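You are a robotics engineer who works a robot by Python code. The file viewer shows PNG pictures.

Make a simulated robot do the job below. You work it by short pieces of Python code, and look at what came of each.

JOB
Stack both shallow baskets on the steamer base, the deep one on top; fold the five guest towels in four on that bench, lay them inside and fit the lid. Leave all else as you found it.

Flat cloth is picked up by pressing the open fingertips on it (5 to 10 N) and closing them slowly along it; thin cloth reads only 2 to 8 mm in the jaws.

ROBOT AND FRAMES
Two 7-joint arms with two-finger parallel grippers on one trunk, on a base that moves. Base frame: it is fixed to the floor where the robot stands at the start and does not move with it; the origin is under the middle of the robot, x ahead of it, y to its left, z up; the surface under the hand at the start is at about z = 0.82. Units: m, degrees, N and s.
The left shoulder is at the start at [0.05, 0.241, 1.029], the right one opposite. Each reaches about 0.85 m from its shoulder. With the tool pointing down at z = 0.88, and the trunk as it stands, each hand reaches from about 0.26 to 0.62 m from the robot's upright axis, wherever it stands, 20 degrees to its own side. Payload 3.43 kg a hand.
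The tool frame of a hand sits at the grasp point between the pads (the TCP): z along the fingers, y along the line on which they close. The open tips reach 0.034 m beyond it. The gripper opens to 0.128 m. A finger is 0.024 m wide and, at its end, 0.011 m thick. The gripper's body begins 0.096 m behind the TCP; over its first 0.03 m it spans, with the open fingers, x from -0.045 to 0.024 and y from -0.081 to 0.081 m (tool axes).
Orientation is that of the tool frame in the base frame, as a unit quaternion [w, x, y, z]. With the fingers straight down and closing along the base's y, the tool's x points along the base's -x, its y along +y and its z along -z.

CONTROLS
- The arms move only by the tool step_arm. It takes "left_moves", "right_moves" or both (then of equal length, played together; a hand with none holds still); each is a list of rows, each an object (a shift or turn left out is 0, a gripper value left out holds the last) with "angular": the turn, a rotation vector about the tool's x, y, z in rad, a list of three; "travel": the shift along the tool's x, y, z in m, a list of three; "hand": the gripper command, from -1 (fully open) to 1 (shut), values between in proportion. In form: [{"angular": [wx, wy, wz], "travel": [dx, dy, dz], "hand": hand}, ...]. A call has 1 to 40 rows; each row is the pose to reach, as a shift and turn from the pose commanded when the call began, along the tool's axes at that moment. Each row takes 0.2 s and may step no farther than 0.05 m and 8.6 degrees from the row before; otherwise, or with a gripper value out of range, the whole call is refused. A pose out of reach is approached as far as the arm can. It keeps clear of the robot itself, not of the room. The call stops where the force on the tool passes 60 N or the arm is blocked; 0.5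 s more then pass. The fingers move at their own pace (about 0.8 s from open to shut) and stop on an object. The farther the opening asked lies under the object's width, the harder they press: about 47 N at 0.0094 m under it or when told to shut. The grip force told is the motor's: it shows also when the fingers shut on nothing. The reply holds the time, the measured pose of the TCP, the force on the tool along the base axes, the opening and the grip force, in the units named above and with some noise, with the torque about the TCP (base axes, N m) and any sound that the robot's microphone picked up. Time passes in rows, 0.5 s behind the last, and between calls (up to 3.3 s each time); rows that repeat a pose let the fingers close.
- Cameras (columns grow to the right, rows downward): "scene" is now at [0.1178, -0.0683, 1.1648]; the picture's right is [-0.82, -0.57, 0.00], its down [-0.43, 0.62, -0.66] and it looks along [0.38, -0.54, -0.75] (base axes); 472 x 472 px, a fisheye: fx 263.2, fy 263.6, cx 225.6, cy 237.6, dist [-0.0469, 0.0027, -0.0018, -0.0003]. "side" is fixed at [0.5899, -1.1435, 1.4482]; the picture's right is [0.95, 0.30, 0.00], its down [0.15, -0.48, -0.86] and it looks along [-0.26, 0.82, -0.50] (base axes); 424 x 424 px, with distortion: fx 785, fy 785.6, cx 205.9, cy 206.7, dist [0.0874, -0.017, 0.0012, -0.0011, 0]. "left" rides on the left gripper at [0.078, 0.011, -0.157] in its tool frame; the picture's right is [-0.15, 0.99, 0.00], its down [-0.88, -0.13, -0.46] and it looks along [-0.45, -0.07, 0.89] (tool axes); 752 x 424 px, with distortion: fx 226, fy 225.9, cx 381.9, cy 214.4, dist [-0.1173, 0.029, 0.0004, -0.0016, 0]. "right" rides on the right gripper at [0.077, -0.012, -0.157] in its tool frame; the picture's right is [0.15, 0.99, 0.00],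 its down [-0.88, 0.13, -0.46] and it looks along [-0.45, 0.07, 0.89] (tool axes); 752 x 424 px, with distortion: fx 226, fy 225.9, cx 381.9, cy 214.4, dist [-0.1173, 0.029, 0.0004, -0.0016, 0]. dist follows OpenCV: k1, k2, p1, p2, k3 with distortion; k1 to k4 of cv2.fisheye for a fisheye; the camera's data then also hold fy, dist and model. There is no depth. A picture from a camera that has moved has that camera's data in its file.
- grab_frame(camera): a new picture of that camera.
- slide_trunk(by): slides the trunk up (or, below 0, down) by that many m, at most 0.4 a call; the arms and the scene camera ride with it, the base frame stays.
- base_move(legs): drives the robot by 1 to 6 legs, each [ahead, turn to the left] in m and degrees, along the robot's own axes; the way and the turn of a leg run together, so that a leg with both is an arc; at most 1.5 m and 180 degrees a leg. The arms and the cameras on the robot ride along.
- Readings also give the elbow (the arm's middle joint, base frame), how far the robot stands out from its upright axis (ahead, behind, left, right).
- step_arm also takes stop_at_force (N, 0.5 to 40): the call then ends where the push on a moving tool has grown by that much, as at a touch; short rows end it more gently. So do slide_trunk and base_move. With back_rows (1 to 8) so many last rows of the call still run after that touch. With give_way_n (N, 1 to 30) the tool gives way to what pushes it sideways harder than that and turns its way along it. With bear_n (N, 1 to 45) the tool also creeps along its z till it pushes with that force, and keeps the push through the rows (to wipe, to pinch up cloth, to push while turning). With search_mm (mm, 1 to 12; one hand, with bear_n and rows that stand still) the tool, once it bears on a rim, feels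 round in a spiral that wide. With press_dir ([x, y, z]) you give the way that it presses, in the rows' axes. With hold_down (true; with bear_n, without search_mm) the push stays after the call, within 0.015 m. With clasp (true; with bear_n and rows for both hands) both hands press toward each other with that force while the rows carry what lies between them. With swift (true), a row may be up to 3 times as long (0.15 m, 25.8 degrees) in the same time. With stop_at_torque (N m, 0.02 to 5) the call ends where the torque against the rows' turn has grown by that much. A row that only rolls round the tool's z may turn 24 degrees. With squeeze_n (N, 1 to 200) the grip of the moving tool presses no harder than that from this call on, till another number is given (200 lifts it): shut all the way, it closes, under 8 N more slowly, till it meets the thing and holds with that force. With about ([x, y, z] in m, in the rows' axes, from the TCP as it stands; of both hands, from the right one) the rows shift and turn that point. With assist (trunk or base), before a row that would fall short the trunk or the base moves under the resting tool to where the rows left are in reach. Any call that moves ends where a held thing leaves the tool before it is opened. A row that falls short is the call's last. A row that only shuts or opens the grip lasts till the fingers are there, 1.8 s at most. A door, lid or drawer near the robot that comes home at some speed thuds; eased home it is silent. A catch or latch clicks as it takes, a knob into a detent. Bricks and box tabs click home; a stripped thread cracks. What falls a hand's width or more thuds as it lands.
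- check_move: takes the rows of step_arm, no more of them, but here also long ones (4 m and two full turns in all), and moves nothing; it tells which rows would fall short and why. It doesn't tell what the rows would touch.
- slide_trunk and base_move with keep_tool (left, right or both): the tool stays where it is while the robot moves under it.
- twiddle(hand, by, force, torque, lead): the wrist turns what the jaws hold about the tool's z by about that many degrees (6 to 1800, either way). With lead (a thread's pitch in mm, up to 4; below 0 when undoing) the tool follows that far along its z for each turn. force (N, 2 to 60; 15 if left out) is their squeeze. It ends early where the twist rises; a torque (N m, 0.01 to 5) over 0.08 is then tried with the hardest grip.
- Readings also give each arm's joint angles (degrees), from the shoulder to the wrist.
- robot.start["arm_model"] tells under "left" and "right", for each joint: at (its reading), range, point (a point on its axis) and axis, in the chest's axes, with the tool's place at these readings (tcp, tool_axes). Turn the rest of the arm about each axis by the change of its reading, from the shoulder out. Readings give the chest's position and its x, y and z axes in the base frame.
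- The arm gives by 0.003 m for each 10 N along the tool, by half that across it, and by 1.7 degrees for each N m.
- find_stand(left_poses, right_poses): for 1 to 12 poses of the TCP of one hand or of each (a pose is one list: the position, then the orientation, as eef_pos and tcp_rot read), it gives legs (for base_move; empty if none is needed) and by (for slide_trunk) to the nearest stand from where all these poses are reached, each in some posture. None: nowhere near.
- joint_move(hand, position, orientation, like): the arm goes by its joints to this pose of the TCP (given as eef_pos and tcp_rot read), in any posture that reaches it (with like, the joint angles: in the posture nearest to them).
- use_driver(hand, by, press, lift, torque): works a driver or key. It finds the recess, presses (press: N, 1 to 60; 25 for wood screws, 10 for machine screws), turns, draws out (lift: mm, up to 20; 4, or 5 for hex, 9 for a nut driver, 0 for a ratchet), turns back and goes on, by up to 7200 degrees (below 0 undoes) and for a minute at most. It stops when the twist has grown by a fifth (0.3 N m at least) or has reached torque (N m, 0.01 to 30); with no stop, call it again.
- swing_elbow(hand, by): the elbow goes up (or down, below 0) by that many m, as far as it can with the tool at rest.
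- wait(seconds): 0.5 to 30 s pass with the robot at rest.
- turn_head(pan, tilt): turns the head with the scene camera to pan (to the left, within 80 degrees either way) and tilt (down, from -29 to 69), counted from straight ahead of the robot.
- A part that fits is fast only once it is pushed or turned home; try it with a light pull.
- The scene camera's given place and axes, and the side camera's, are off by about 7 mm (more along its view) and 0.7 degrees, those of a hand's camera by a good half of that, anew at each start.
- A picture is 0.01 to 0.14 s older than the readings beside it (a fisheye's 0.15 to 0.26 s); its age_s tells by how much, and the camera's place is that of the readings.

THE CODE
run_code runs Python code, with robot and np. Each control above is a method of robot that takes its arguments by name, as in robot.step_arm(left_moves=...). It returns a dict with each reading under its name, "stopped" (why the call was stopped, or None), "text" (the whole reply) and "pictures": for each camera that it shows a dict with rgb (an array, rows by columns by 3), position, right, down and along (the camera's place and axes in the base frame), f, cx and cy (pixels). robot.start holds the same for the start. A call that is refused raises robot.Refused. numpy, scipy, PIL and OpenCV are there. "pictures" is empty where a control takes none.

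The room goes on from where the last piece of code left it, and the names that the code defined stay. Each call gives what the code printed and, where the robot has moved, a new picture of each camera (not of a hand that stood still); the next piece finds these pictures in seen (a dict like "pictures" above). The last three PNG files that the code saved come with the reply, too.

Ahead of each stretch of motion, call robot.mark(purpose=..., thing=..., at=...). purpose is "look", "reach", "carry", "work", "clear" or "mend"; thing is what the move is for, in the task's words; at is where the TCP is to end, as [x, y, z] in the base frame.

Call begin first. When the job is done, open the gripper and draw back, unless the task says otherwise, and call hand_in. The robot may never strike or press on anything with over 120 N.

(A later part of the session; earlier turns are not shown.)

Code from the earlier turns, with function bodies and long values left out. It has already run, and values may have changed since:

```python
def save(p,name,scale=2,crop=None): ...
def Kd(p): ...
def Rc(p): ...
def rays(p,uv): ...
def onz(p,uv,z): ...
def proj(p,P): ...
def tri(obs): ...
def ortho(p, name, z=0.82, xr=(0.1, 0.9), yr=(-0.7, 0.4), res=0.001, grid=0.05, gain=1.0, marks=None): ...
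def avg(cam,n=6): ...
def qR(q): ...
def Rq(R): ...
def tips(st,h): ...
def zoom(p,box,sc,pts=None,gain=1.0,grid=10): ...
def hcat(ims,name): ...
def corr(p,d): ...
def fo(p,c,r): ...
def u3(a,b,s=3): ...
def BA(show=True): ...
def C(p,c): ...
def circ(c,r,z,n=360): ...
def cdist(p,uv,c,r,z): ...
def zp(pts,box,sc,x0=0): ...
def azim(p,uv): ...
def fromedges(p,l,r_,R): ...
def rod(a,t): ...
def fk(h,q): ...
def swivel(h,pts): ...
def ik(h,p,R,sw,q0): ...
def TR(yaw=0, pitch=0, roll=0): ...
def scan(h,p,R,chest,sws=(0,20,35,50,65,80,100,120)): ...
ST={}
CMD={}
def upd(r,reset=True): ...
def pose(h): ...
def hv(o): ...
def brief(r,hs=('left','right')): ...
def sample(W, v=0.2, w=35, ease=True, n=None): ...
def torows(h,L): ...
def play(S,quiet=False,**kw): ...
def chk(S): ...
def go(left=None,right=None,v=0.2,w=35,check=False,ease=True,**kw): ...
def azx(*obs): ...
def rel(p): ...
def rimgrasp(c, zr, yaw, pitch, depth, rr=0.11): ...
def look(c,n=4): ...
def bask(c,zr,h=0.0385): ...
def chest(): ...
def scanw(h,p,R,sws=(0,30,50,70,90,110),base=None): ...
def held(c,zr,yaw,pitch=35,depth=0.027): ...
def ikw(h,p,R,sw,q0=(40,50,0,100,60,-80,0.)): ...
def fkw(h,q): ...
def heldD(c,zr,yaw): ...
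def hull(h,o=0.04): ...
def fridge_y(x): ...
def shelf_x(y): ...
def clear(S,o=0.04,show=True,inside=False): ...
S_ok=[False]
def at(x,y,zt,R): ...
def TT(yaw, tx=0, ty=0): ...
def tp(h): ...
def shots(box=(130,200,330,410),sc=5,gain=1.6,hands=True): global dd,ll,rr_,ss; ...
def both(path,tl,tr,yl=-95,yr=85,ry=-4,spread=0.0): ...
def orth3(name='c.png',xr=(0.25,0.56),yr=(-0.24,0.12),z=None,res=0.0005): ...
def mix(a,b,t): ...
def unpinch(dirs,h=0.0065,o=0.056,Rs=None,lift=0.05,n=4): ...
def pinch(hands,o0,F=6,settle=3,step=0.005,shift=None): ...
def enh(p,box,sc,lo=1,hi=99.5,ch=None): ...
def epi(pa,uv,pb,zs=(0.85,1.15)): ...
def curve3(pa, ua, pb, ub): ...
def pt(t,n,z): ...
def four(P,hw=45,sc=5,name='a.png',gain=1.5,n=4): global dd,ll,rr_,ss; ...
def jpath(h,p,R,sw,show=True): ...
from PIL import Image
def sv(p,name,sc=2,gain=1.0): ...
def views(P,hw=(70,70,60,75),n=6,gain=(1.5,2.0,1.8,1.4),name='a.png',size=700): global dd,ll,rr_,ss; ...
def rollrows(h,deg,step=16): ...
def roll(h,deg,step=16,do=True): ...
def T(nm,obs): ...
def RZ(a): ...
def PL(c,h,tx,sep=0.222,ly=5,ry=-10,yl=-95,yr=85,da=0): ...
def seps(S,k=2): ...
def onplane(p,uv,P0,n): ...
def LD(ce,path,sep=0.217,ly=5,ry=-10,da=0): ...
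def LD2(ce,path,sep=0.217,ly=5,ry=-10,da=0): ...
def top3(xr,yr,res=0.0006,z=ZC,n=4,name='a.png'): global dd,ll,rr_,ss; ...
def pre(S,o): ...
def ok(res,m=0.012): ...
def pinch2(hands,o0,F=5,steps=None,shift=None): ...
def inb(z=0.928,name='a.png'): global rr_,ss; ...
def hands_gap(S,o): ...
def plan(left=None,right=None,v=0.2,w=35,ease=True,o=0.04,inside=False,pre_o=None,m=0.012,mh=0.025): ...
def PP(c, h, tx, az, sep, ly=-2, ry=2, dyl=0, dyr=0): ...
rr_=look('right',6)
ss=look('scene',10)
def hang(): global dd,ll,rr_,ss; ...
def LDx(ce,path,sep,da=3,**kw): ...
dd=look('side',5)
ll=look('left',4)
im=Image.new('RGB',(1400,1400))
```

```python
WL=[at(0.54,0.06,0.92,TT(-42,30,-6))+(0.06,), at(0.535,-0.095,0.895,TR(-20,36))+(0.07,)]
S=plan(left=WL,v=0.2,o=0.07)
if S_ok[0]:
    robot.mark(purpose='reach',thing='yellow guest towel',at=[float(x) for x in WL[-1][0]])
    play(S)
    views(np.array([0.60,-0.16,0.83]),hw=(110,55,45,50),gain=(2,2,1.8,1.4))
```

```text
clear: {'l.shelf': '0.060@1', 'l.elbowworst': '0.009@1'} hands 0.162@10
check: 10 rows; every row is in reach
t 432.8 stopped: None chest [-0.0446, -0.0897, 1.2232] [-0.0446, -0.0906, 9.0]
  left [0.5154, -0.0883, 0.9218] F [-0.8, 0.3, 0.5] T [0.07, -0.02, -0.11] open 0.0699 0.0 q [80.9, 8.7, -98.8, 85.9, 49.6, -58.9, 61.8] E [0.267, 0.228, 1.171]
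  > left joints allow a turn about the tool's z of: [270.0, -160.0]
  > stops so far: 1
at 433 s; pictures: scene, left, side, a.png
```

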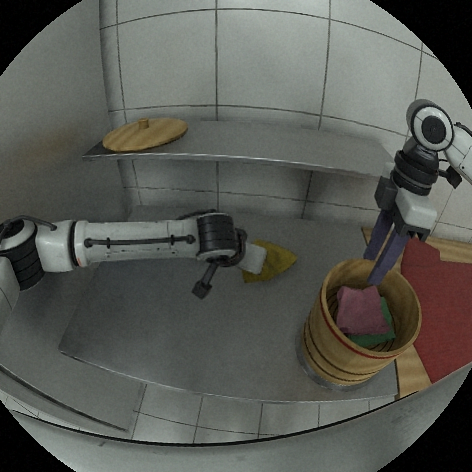

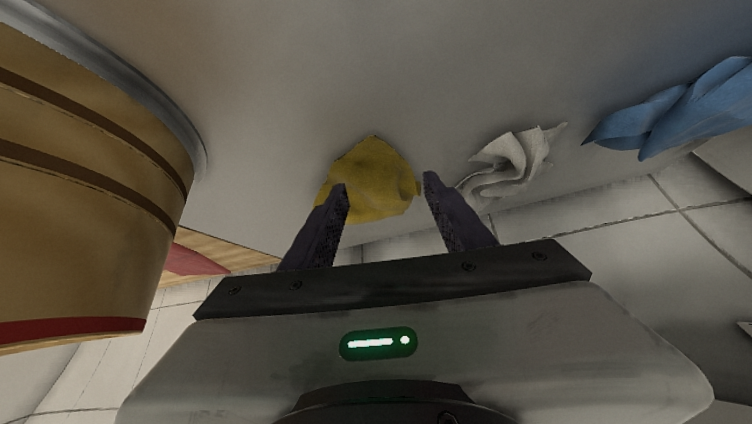

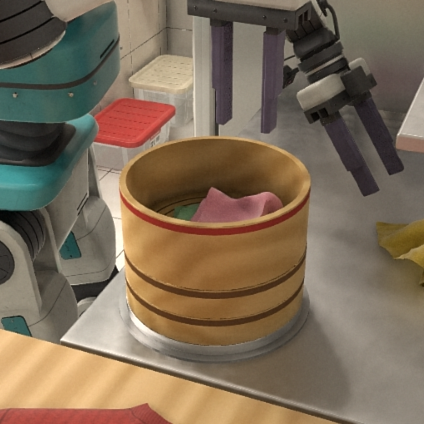

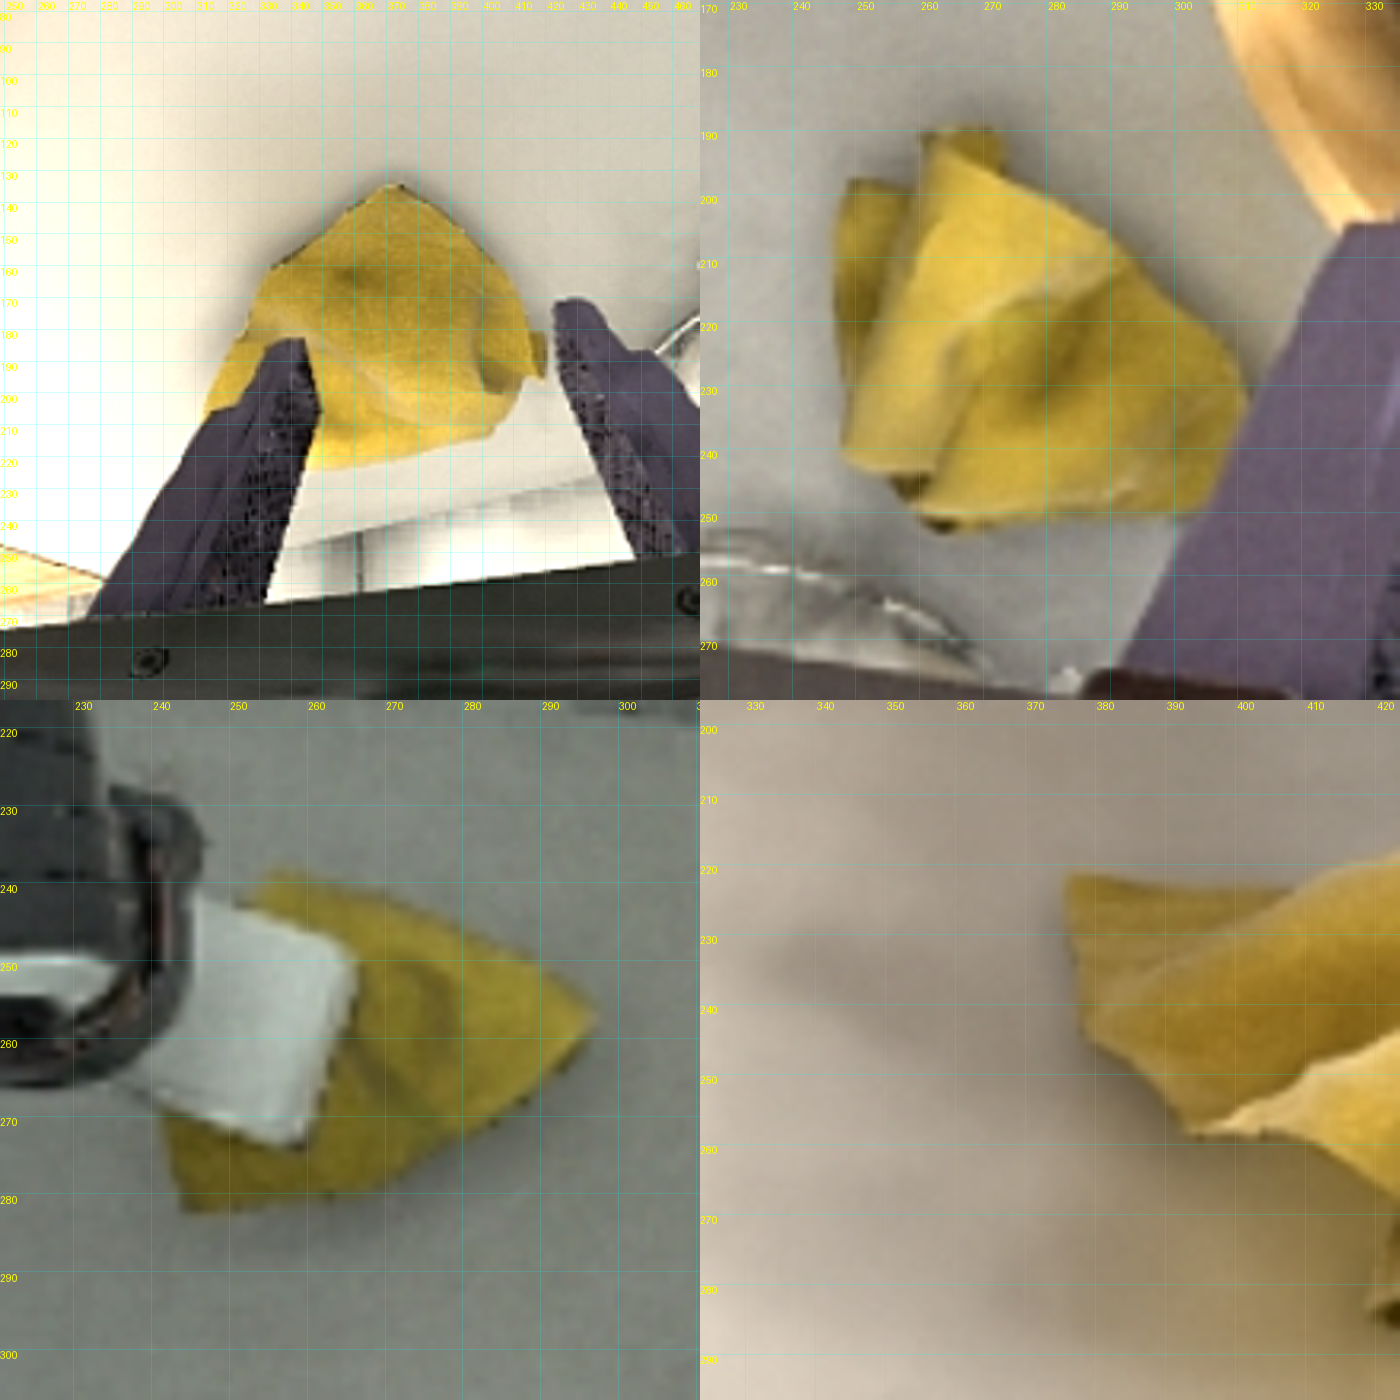

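```python
ll=look('left',14)
z1=zoom(ll,(300,120,430,230),10.5,gain=2.6,pts=None)
z1.save('a.png')
for nm,P in dict(y1=(0.6081,-0.2441,0.8486),y2=(0.5593,-0.197,0.8311),y3=(0.5342,-0.1498,0.8227),y4=(0.5332,-0.1019,0.8305),y5=(0.683,-0.1264,0.8402),y6=(0.6674,-0.0913,0.8306)).items():
    print(nm,np.round(proj(ll,np.array(P)),1))
T('a',[(ll,(372,135)),(ss,(244,282)),(dd,(375.5,221.5))])
T('b',[(ll,(332,161)),(ss,(265,280)),(dd,(379,244))])
```

```text
y1 [[315.5 218. ]]
y2 [[318.4 182.8]]
y3 [[336.  152.8]]
y4 [[372.3 140.6]]
y5 [[404.8 209.9]]
y6 [[421.4 193.7]]
a [ 0.5296 -0.0984  0.8255] [0.0017 0.0018 0.0005] | ll [373.2 133.8] rr [317.8 247.2] ss [244.7 281.8] dd [375.4 221.2]
b [ 0.5407 -0.1568  0.8243] [0.0037 0.0038 0.0015] | ll [334.6 159.2] rr [309.  224.8] ss [266.4 279.7] dd [378.2 243.3]
at 433 s; pictures: a.png
```

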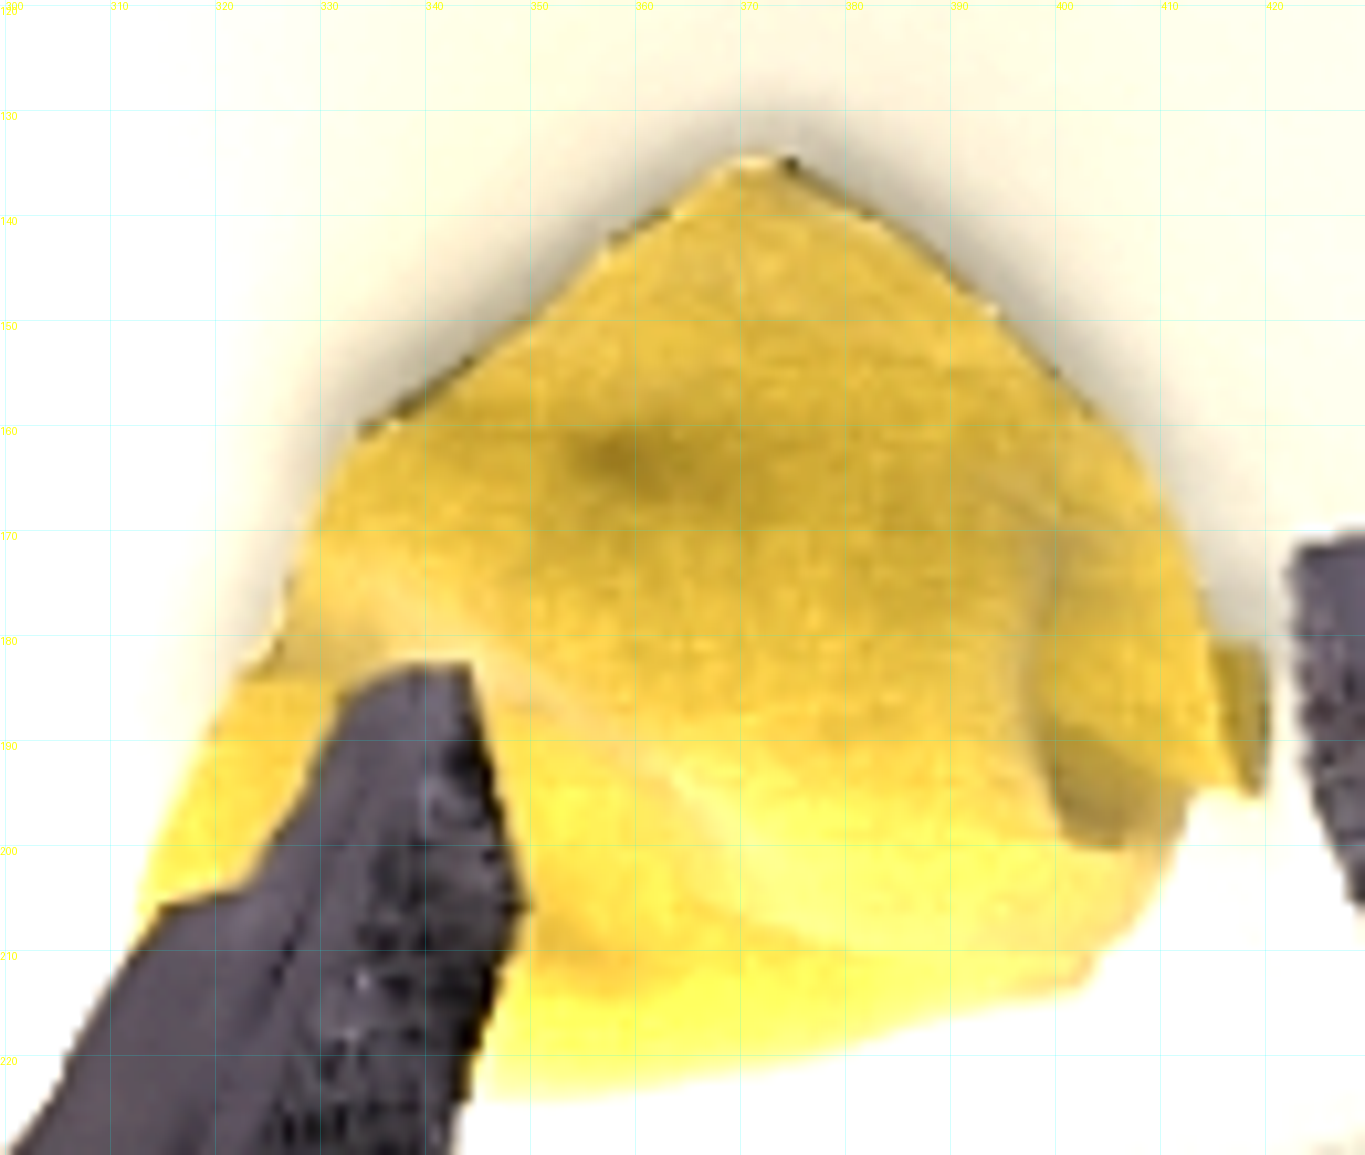

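```python
Rg=TR(-14,42)
WL=[at(0.585,-0.115,0.862,Rg)+(0.066,), at(0.603,-0.121,0.834,Rg)+(0.066,)]
S=plan(left=WL,v=0.12,o=0.066,m=0.004)
if S_ok[0]:
    play(S,quiet=True,stop_at_force=None) if False else play(S,quiet=True)
    robot.mark(purpose='work',thing='yellow guest towel',at=[float(x) for x in WL[-1][0]])
    pinch2(['left'],0.066,F=6)
    views(np.array([0.60,-0.13,0.83]),hw=(110,55,45,50),gain=(2,2,1.8,1.4))
```

```text
clear: {'l.tips': '0.008@6'} hands 0.151@3
check: 6 rows; every row is in reach
t 441.8 stopped: None chest [-0.0452, -0.0897, 1.2245] [-0.0446, -0.0906, 9.0]
  left [0.5834, -0.1161, 0.8548] F [-1.2, 0.4, 6.8] T [0.13, 0.3, -0.14] open 0.0025 9.7 q [71.3, -5.0, -101.0, 58.2, 38.3, -47.2, 65.2] E [0.262, 0.153, 1.122]
  > left joints allow a turn about the tool's z of: [160.0, -140.0]
  > stops so far: 1
pinch took 7.3
at 442 s; pictures: scene, left, side, a.png
```

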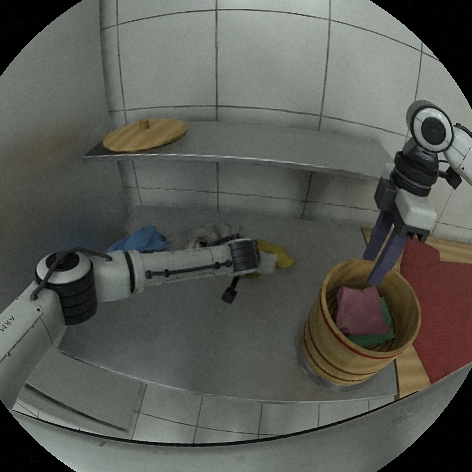

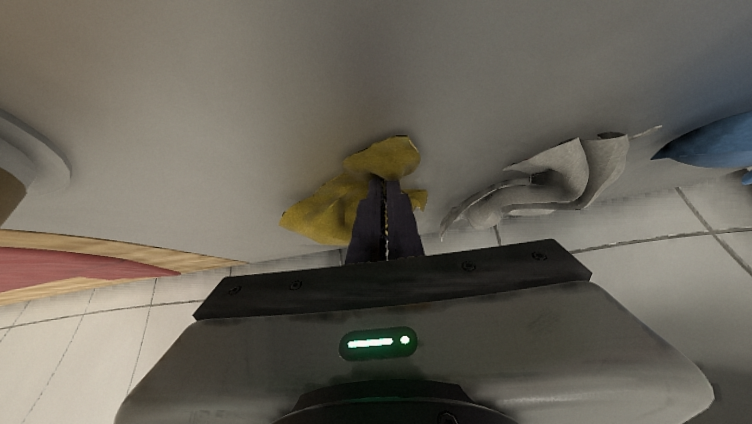

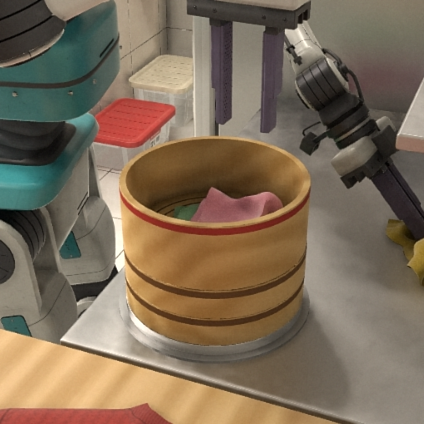

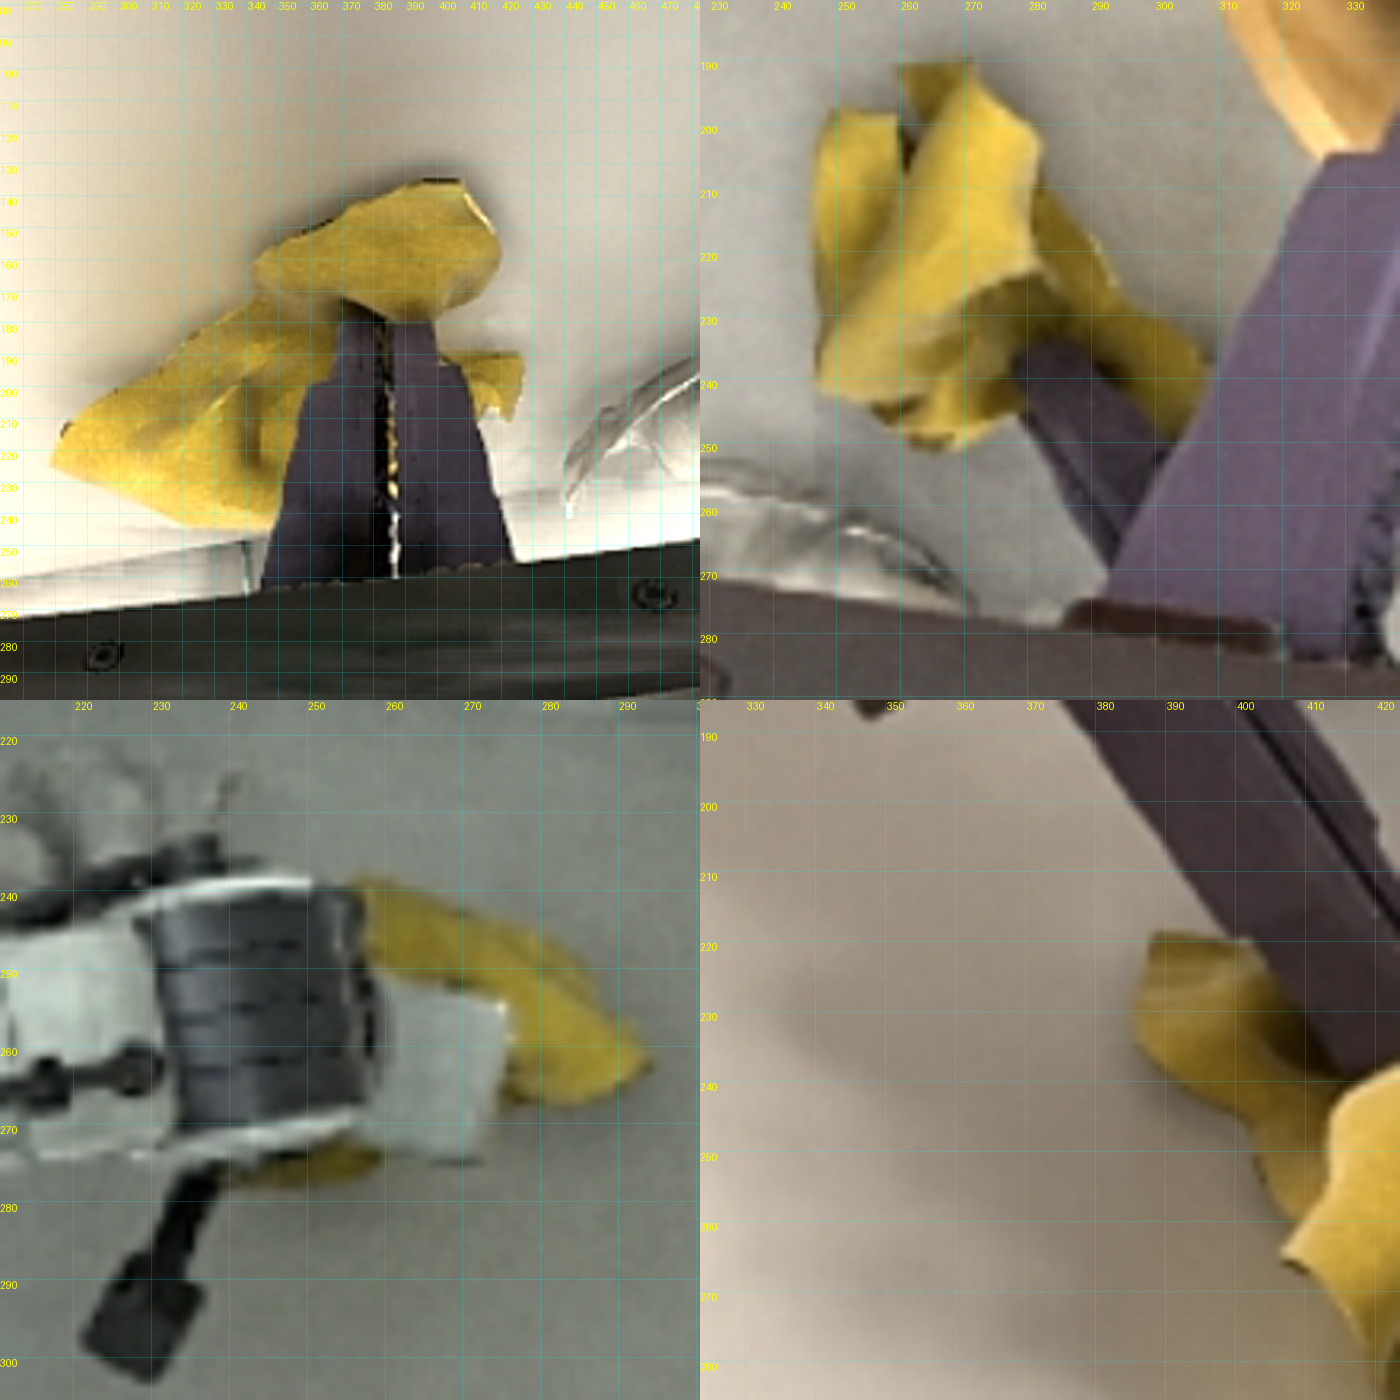

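```python
print(ST['left_hand'] if 'left_hand' in ST else [k for k in ST.keys()])
WL=[at(0.585,-0.11,0.885,TR(-14,42))+(0.0,), at(0.535,-0.06,1.0,TT(-8,36,-14))+(0.0,), at(0.505,-0.005,1.12,TT(-4,30,-26))+(0.0,)]
p0,R0=CMD['right']
WR=[at(0.385,-0.305,1.075,TT(70,8))+(0.04,), at(0.42,-0.26,1.075,TT(48,28,6))+(0.035,), at(0.46,-0.185,1.03,TR(22,50))+(0.03,)]
S=plan(left=WL,right=WR,v=0.18,o=0.04,m=0.002)
```

```text
['stopped', 'text', 'time_s', 'left_eef_pos', 'left_tcp_rot', 'left_force', 'left_ft_torque', 'left_opening', 'left_finger_force', 'left_joint angles', 'left_elbow', 'right_eef_pos', 'right_tcp_rot', 'right_force', 'right_ft_torque', 'right_opening', 'right_finger_force', 'right_joint angles', 'right_elbow', 'trunk travel left (down, up)', 'robot x, y, heading', 'stands out', 'chest position', 'chest axes', 'head pan, tilt', "left joints allow a turn about the tool's z of", "right joints allow a turn about the tool's z of", 'stopped in row 7 (right hand)', 'stopped in row 6 (right hand)', 'left_mean force', 'right_mean force', 'stopped in row 3 (left hand)', 'the left forearm leant on something, up to 17 N', 'stops so far', 'stopped in row 1 (left hand)']
clear: {'l.tips': '0.020@1', 'l.elbowworst': '0.010@13', 'r.stack': '0.054@13'} hands 0.124@8
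check: 13 rows; every row is in reach
at 442 s; pictures: scene, side
```

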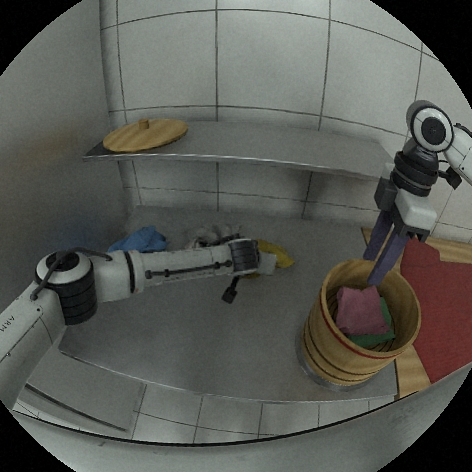

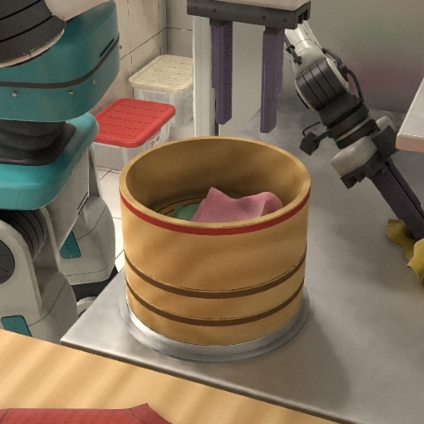

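```python
print(S['left'][0][2:], S['left'][-1][2:])
if S_ok[0]:
    robot.mark(purpose='carry',thing='yellow guest towel',at=[float(x) for x in WL[-1][0]])
    play(S)
    views(np.array([0.505,-0.005,1.02]),hw=(110,110,70,110),gain=(2,2,1.8,1.4))
```

```text
(0.0,) (0.0,)
t 444.9 stopped: None chest [-0.0445, -0.0899, 1.2258] [-0.0446, -0.0906, 9.0]
  left [0.4905, 0.0095, 1.1463] F [1.0, -0.9, 0.8] T [0.36, 0.27, -0.08] open 0.0025 10.2 q [91.8, 32.4, -73.5, 99.5, 82.4, -69.5, 55.8] E [0.215, 0.345, 1.24]
  right [0.4352, -0.1936, 1.0518] F [-0.5, -2.8, -2.0] T [0.39, -0.63, 0.38] open 0.0299 0.1 q [81.6, 62.8, -86.9, 142.2, 36.9, -71.9, 73.7] E [0.237, -0.561, 1.204]
  > left joints allow a turn about the tool's z of: [220.0, -120.0]
  > right joints allow a turn about the tool's z of: [170.0, -280.0]
  > stops so far: 1
at 446 s; pictures: scene, right, left, side, a.png
```

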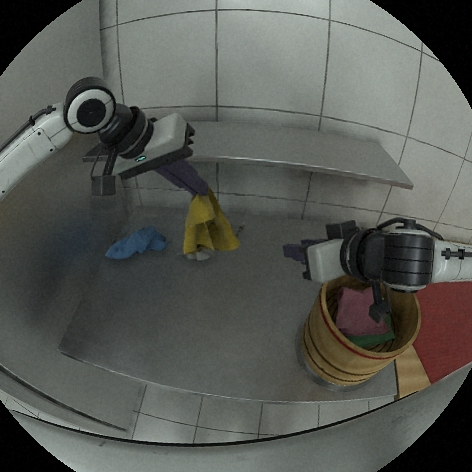

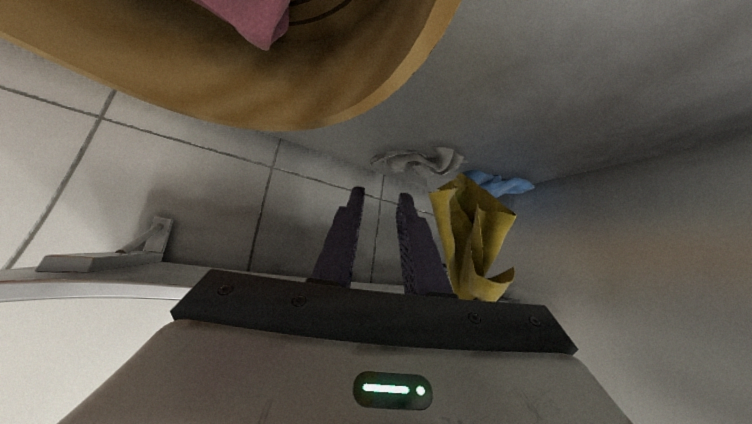

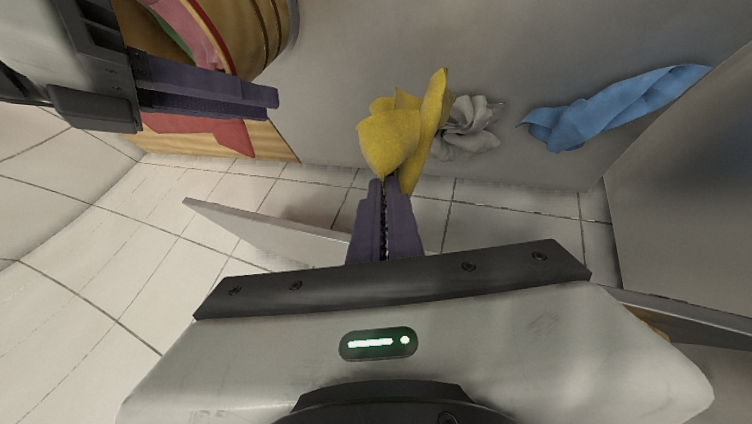

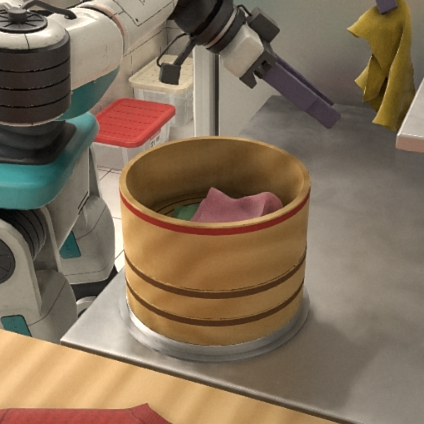

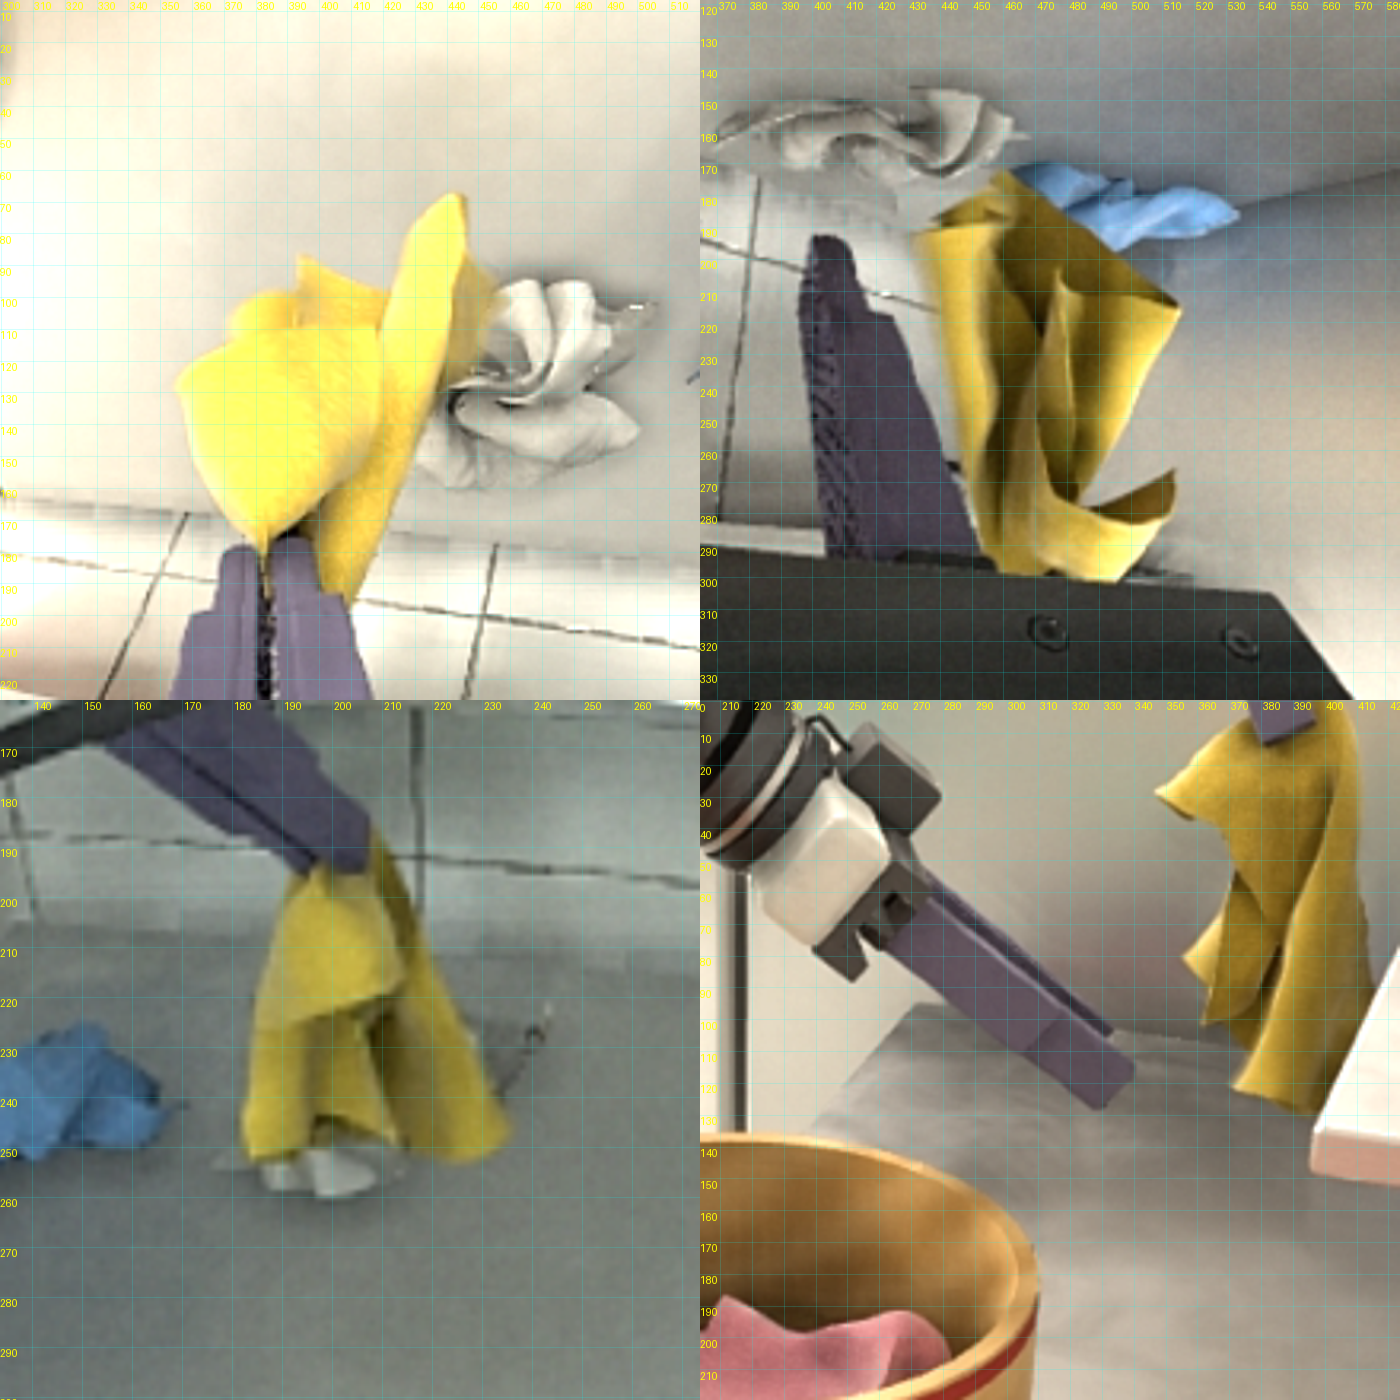

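```python
ll=look('left',10); rr_=look('right',12); ss=look('scene',12); dd=look('side',6)
hcat([zoom(ll,(345,55,475,205),5.4,gain=1.25),zoom(rr_,(415,160,535,310),5.4,gain=2.3)],'a.png')
hcat([zoom(ss,(170,178,245,263),9.5,gain=2.0),zoom(dd,(330,0,424,140),5.8,gain=1.6)],'b.png')
T('p1',[(ll,(356,128)),(dd,(345,29))])
T('p1b',[(ll,(418,108)),(dd,(345,29))])
T('p1c',[(rr_,(513,266)),(dd,(345,29))])
T('p2',[(rr_,(515,216)),(dd,(353,80))])
T('p3',[(rr_,(477,203)),(dd,(359,101))])
T('p4',[(rr_,(432,192)),(dd,(369,121))])
T('p5',[(rr_,(459,172)),(ll,(395,87))])
```

```text
p1 [ 0.453  -0.023   1.0949] [0.0037 0.0037] | ll [354.3 123.6] rr [498.3 285.7] ss [208.6 218.7] dd [347.5  27.7]
p1b [0.4477 0.0264 1.0797] [0.0049 0.0049] | ll [416.  101.4] rr [525.5 275.4] ss [181.  226.3] dd [348.1  27.4]
p1c [0.4483 0.0046 1.0766] [0.0074 0.0074] | ll [390.4 101.9] rr [515.6 271.7] ss [193.2 227.9] dd [346.  34.]
p2 [0.4626 0.0276 0.9981] [0.0006 0.0006] | ll [438.7  66.3] rr [514.9 215.6] ss [186.3 252.6] dd [353.1  79.6]
p3 [ 0.4809 -0.0314  0.9893] [0.0008 0.0008] | ll [390.9  84.9] rr [476.9 202.4] ss [216.2 250.7] dd [359.1 100.4]
p4 [ 0.5036 -0.0912  0.9848] [0.0001 0.0001] | ll [355.6 104.2] rr [432.  191.9] ss [245.1 245.9] dd [369.1 120.9]
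p5 [ 0.5053 -0.0455  0.9435] [0.0035 0.0035] | ll [395.8  84.4] rr [457.1 173.5] ss [223.9 257.6] dd [371.4 134.1]
at 448 s; pictures: a.png, b.png
```

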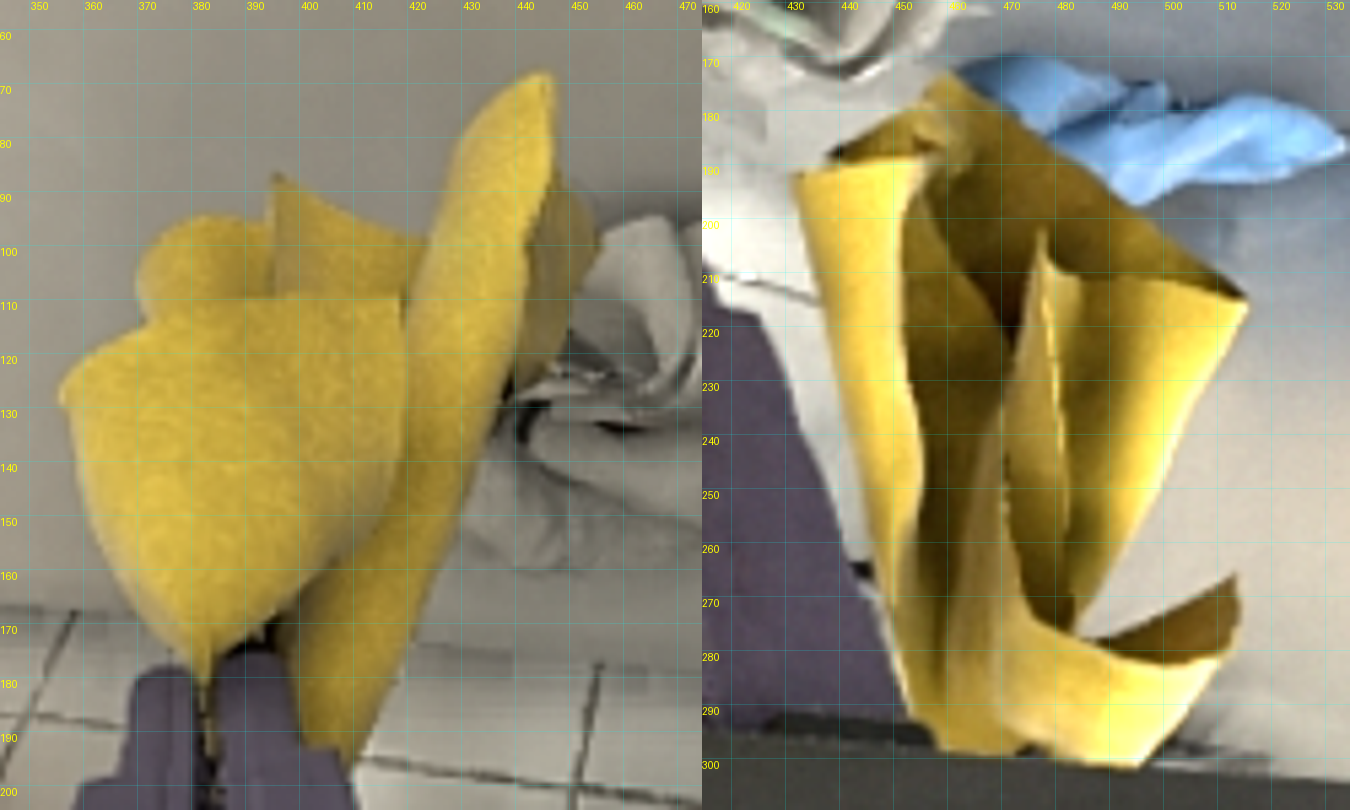

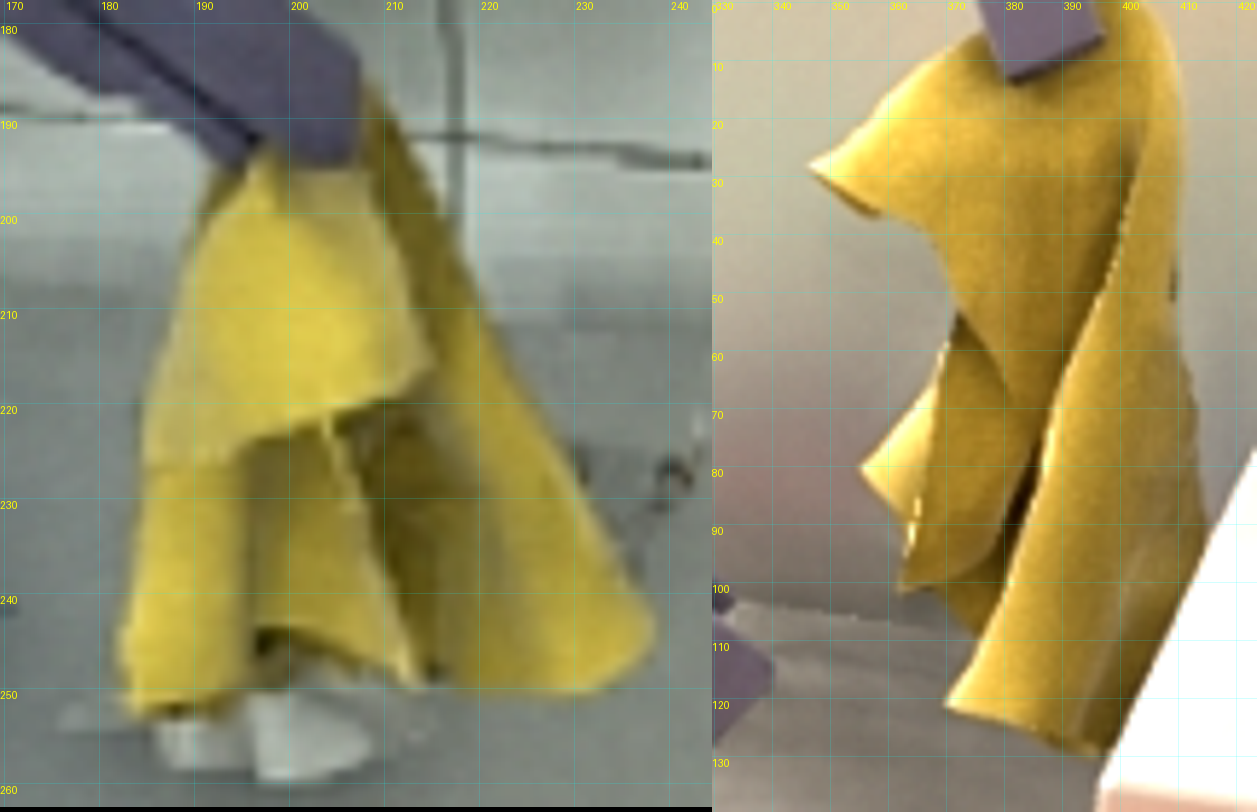

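```python
c=T('c',[(ll,(394.7,87)),(rr_,(477.3,202.5)),(ss,(213,249.5)),(dd,(361.5,101.3))])
T('c lr',[(ll,(394.7,87)),(rr_,(477.3,202.5))])
T('c rd',[(dd,(361.5,101.3)),(rr_,(477.3,202.5))])
print('bottom hem')
r=curve3(ll,[(394.7,87),(402,91.5),(410,95.5),(417,98.5),(423,100)],dd,[(361.5,101.3),(366,100.5),(371,99),(377,96),(379,93)])
print(r)
r=curve3(ll,[(394.7,87),(402,91.5),(410,95.5),(417,98.5),(423,100)],rr_,[(477.3,202.5),(478,205),(479.5,208),(482,210),(485,211),(495,211)])
print(r)
print('up hem')
r=curve3(rr_,[(477.3,202.5),(478,215),(480,230),(481.5,250),(482,270)],dd,[(361.5,101.3),(363.5,92),(366,80),(369,62),(372,52)])
print(r)
print(rr_['position'],ll['position'])
```

```text
c [ 0.4845 -0.0264  0.9877] [0.0017 0.0002 0.0022 0.0014] | ll [396.1  86.5] rr [477.2 202.6] ss [214.  249.9] dd [361.9 100.4]
c lr [ 0.4839 -0.0276  0.9883] [0.0006 0.0006] | ll [394.9  86.5] rr [476.9 202.8] ss [214.5 249.9] dd [361.5 100.3]
c rd [ 0.4842 -0.0268  0.9871] [0.0006 0.0006] | ll [395.8  86. ] rr [477.2 202.1] ss [214.2 250.2] dd [361.6 100.9]
bottom hem
[[ 0.4851 -0.0284  0.9874  0.    ]
 [ 0.4919 -0.0211  0.9869  0.    ]
 [ 0.498  -0.0126  0.9869  0.    ]
 [ 0.5025 -0.0048  0.9872  0.    ]
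 [ 0.5047  0.0023  0.9878  0.    ]]
[[ 4.791e-01 -2.350e-02  9.982e-01  0.000e+00]
 [ 4.878e-01 -1.820e-02  9.932e-01  5.000e-04]
 [ 4.947e-01 -1.050e-02  9.905e-01  1.100e-03]
 [ 5.005e-01 -3.700e-03  9.881e-01  1.300e-03]
 [ 5.050e-01  2.200e-03  9.857e-01  1.000e-03]]
up hem
[[ 4.8420e-01 -2.6500e-02  9.8760e-01  0.0000e+00]
 [ 4.8570e-01 -2.3100e-02  1.0043e+00  1.0000e-04]
 [ 4.8690e-01 -1.7000e-02  1.0240e+00  1.0000e-04]
 [ 4.8890e-01 -1.0500e-02  1.0505e+00  0.0000e+00]
 [ 4.8800e-01 -1.5500e-02  1.0691e+00  9.2000e-03]]
[ 0.28215974 -0.26795442  1.08821505] [0.35353468 0.07963951 1.22861858]
at 448 s; pictures: none, as the robot has not moved
```

```python
def Rzy(z,y):
    z=np.array(z,float); z/=np.linalg.norm(z); y=np.array(y,float); y=y-z*(y@z); y/=np.linalg.norm(y)
    return np.column_stack([np.cross(y,z),y,z])
def att(P,R): return at(P[0],P[1],P[2],R)
c=np.array([0.484,-0.0272,0.9877]); b=np.array([0.64,0.77,0]); u=np.array([0.08,0.27,0.96])
for yaw,pit in [(44,80),(40,78),(40,74)]:
    Rg=Rzy(TR(yaw,pit)[:,2],[-0.70,0.70,-0.08])
    g=c+0.023*b+0.011*np.array([0,0,1.])
    WR=[att(g-0.075*Rg[:,2]+np.array([0,0,0.012]),Rg)+(0.03,), att(g-0.04*Rg[:,2],Rg)+(0.03,), att(g,Rg)+(0.03,)]
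    S=plan(right=WR,v=0.12,o=0.03)
```

```text
clear: {'r.stack': '0.000@4'} hands 0.096@10
check: 10 rows; right hand would fall short: row 2 (row 2: joint 4 at its end (1 is at the shoulder); short by 0.01 m and 3.0 degrees; another posture of the arm reaches the last pose; with assist the robot looks for a place from which the rows are in reach)
NOT OK
clear: {'r.stack': '0.004@4'} hands 0.096@10
check: 10 rows; right hand would fall short: row 2, 3 (row 2: joint 4 at its end (1 is at the shoulder); short by 0.016 m and 4.0 degrees; another posture of the arm reaches the last pose; with assist the robot looks for a place from which the rows are in reach)
NOT OK
clear: {'r.stack': '0.005@6'} hands 0.093@6
check: 10 rows; every row is in reach
TOO NEAR {('right', 'stack'): (np.float64(0.004966395785015135), 6)}
NOT OK
at 448 s; pictures: scene, side
```

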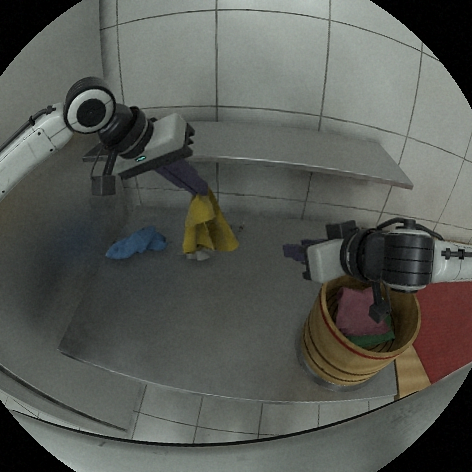

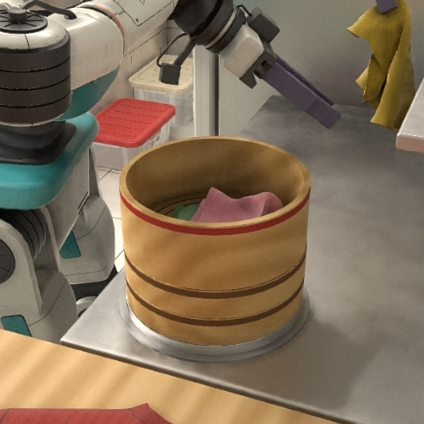

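```python
dL=np.array([0.028,0.012,0.07])
pl,Rl=CMD['left']
c2=c+dL
Rg=Rzy(TR(43,80)[:,2],[-0.70,0.70,-0.08])
g=c2+0.023*b+0.011*np.array([0,0,1.])
WL=[(pl+dL*0.7,Rl,0.0),(pl+dL,Rl,0.0)]
WR=[at(0.462,-0.135,1.06,TR(32,66))+(0.03,), att(g-0.072*Rg[:,2]+np.array([0,0,0.002]),Rg)+(0.03,)]
S=plan(left=WL,right=WR,v=0.13,o=0.03)
if S_ok[0]:
    robot.mark(purpose='reach',thing='corner of the yellow guest towel',at=[float(x) for x in att(g,Rg)[0]])
    play(S)
    views(c2+np.array([0,0,0.03]),hw=(80,100,55,70),gain=(1.4,2,1.8,1.4))
```

```text
clear: {'l.elbowworst': '0.013@1', 'r.stack': '0.019@6'} hands 0.111@7
check: 7 rows; right hand would fall short: row 3 (row 3: joint 4 at its end (1 is at the shoulder); short by 0.019 m and 7.0 degrees; another posture of the arm reaches the last pose; with assist the robot looks for a place from which the rows are in reach)
NOT OK
at 448 s; pictures: scene, side
```

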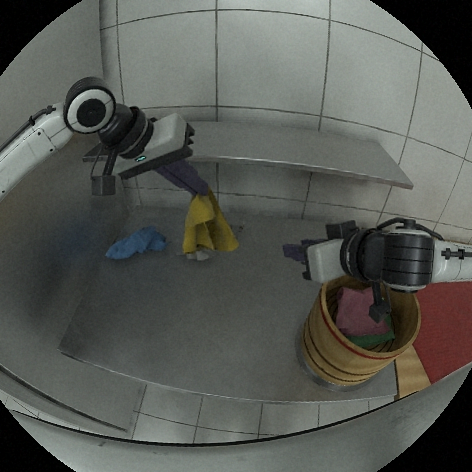

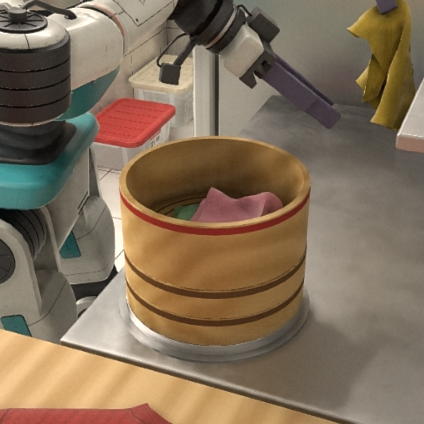

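```python
WR=[at(0.478,-0.135,1.055,TR(37,63))+(0.03,), att(g-0.066*Rg[:,2]+np.array([0,0,0.002]),Rg)+(0.03,)]
S=plan(left=WL,right=WR,v=0.13,o=0.03)
if S_ok[0]:
    robot.mark(purpose='reach',thing='corner of the yellow guest towel',at=[float(x) for x in att(g,Rg)[0]])
    play(S)
    views(c2+np.array([0,0,0.03]),hw=(80,100,55,70),gain=(1.4,2,1.8,1.4))
```

```text
clear: {'l.elbowworst': '0.012@1', 'r.stack': '0.020@7'} hands 0.108@8
check: 8 rows; every row is in reach
t 450.1 stopped: None chest [-0.0446, -0.0898, 1.2239] [-0.0446, -0.0906, 9.0]
  left [0.5189, 0.0214, 1.2157] F [1.5, -0.3, 0.2] T [0.08, 0.36, -0.19] open 0.0025 9.7 q [99.0, 28.0, -70.7, 86.3, 89.7, -75.2, 47.9] E [0.225, 0.325, 1.275]
  right [0.4533, -0.0639, 1.0884] F [1.4, -3.1, -2.2] T [0.29, -0.64, 0.62] open 0.0299 0.1 q [65.6, 51.9, -85.5, 133.4, -7.8, -47.5, 76.3] E [0.262, -0.522, 1.14]
  > left joints allow a turn about the tool's z of: [220.0, -120.0]
  > right joints allow a turn about the tool's z of: [190.0, -300.0]
  > stops so far: 1
at 451 s; pictures: scene, right, left, side, a.png
```

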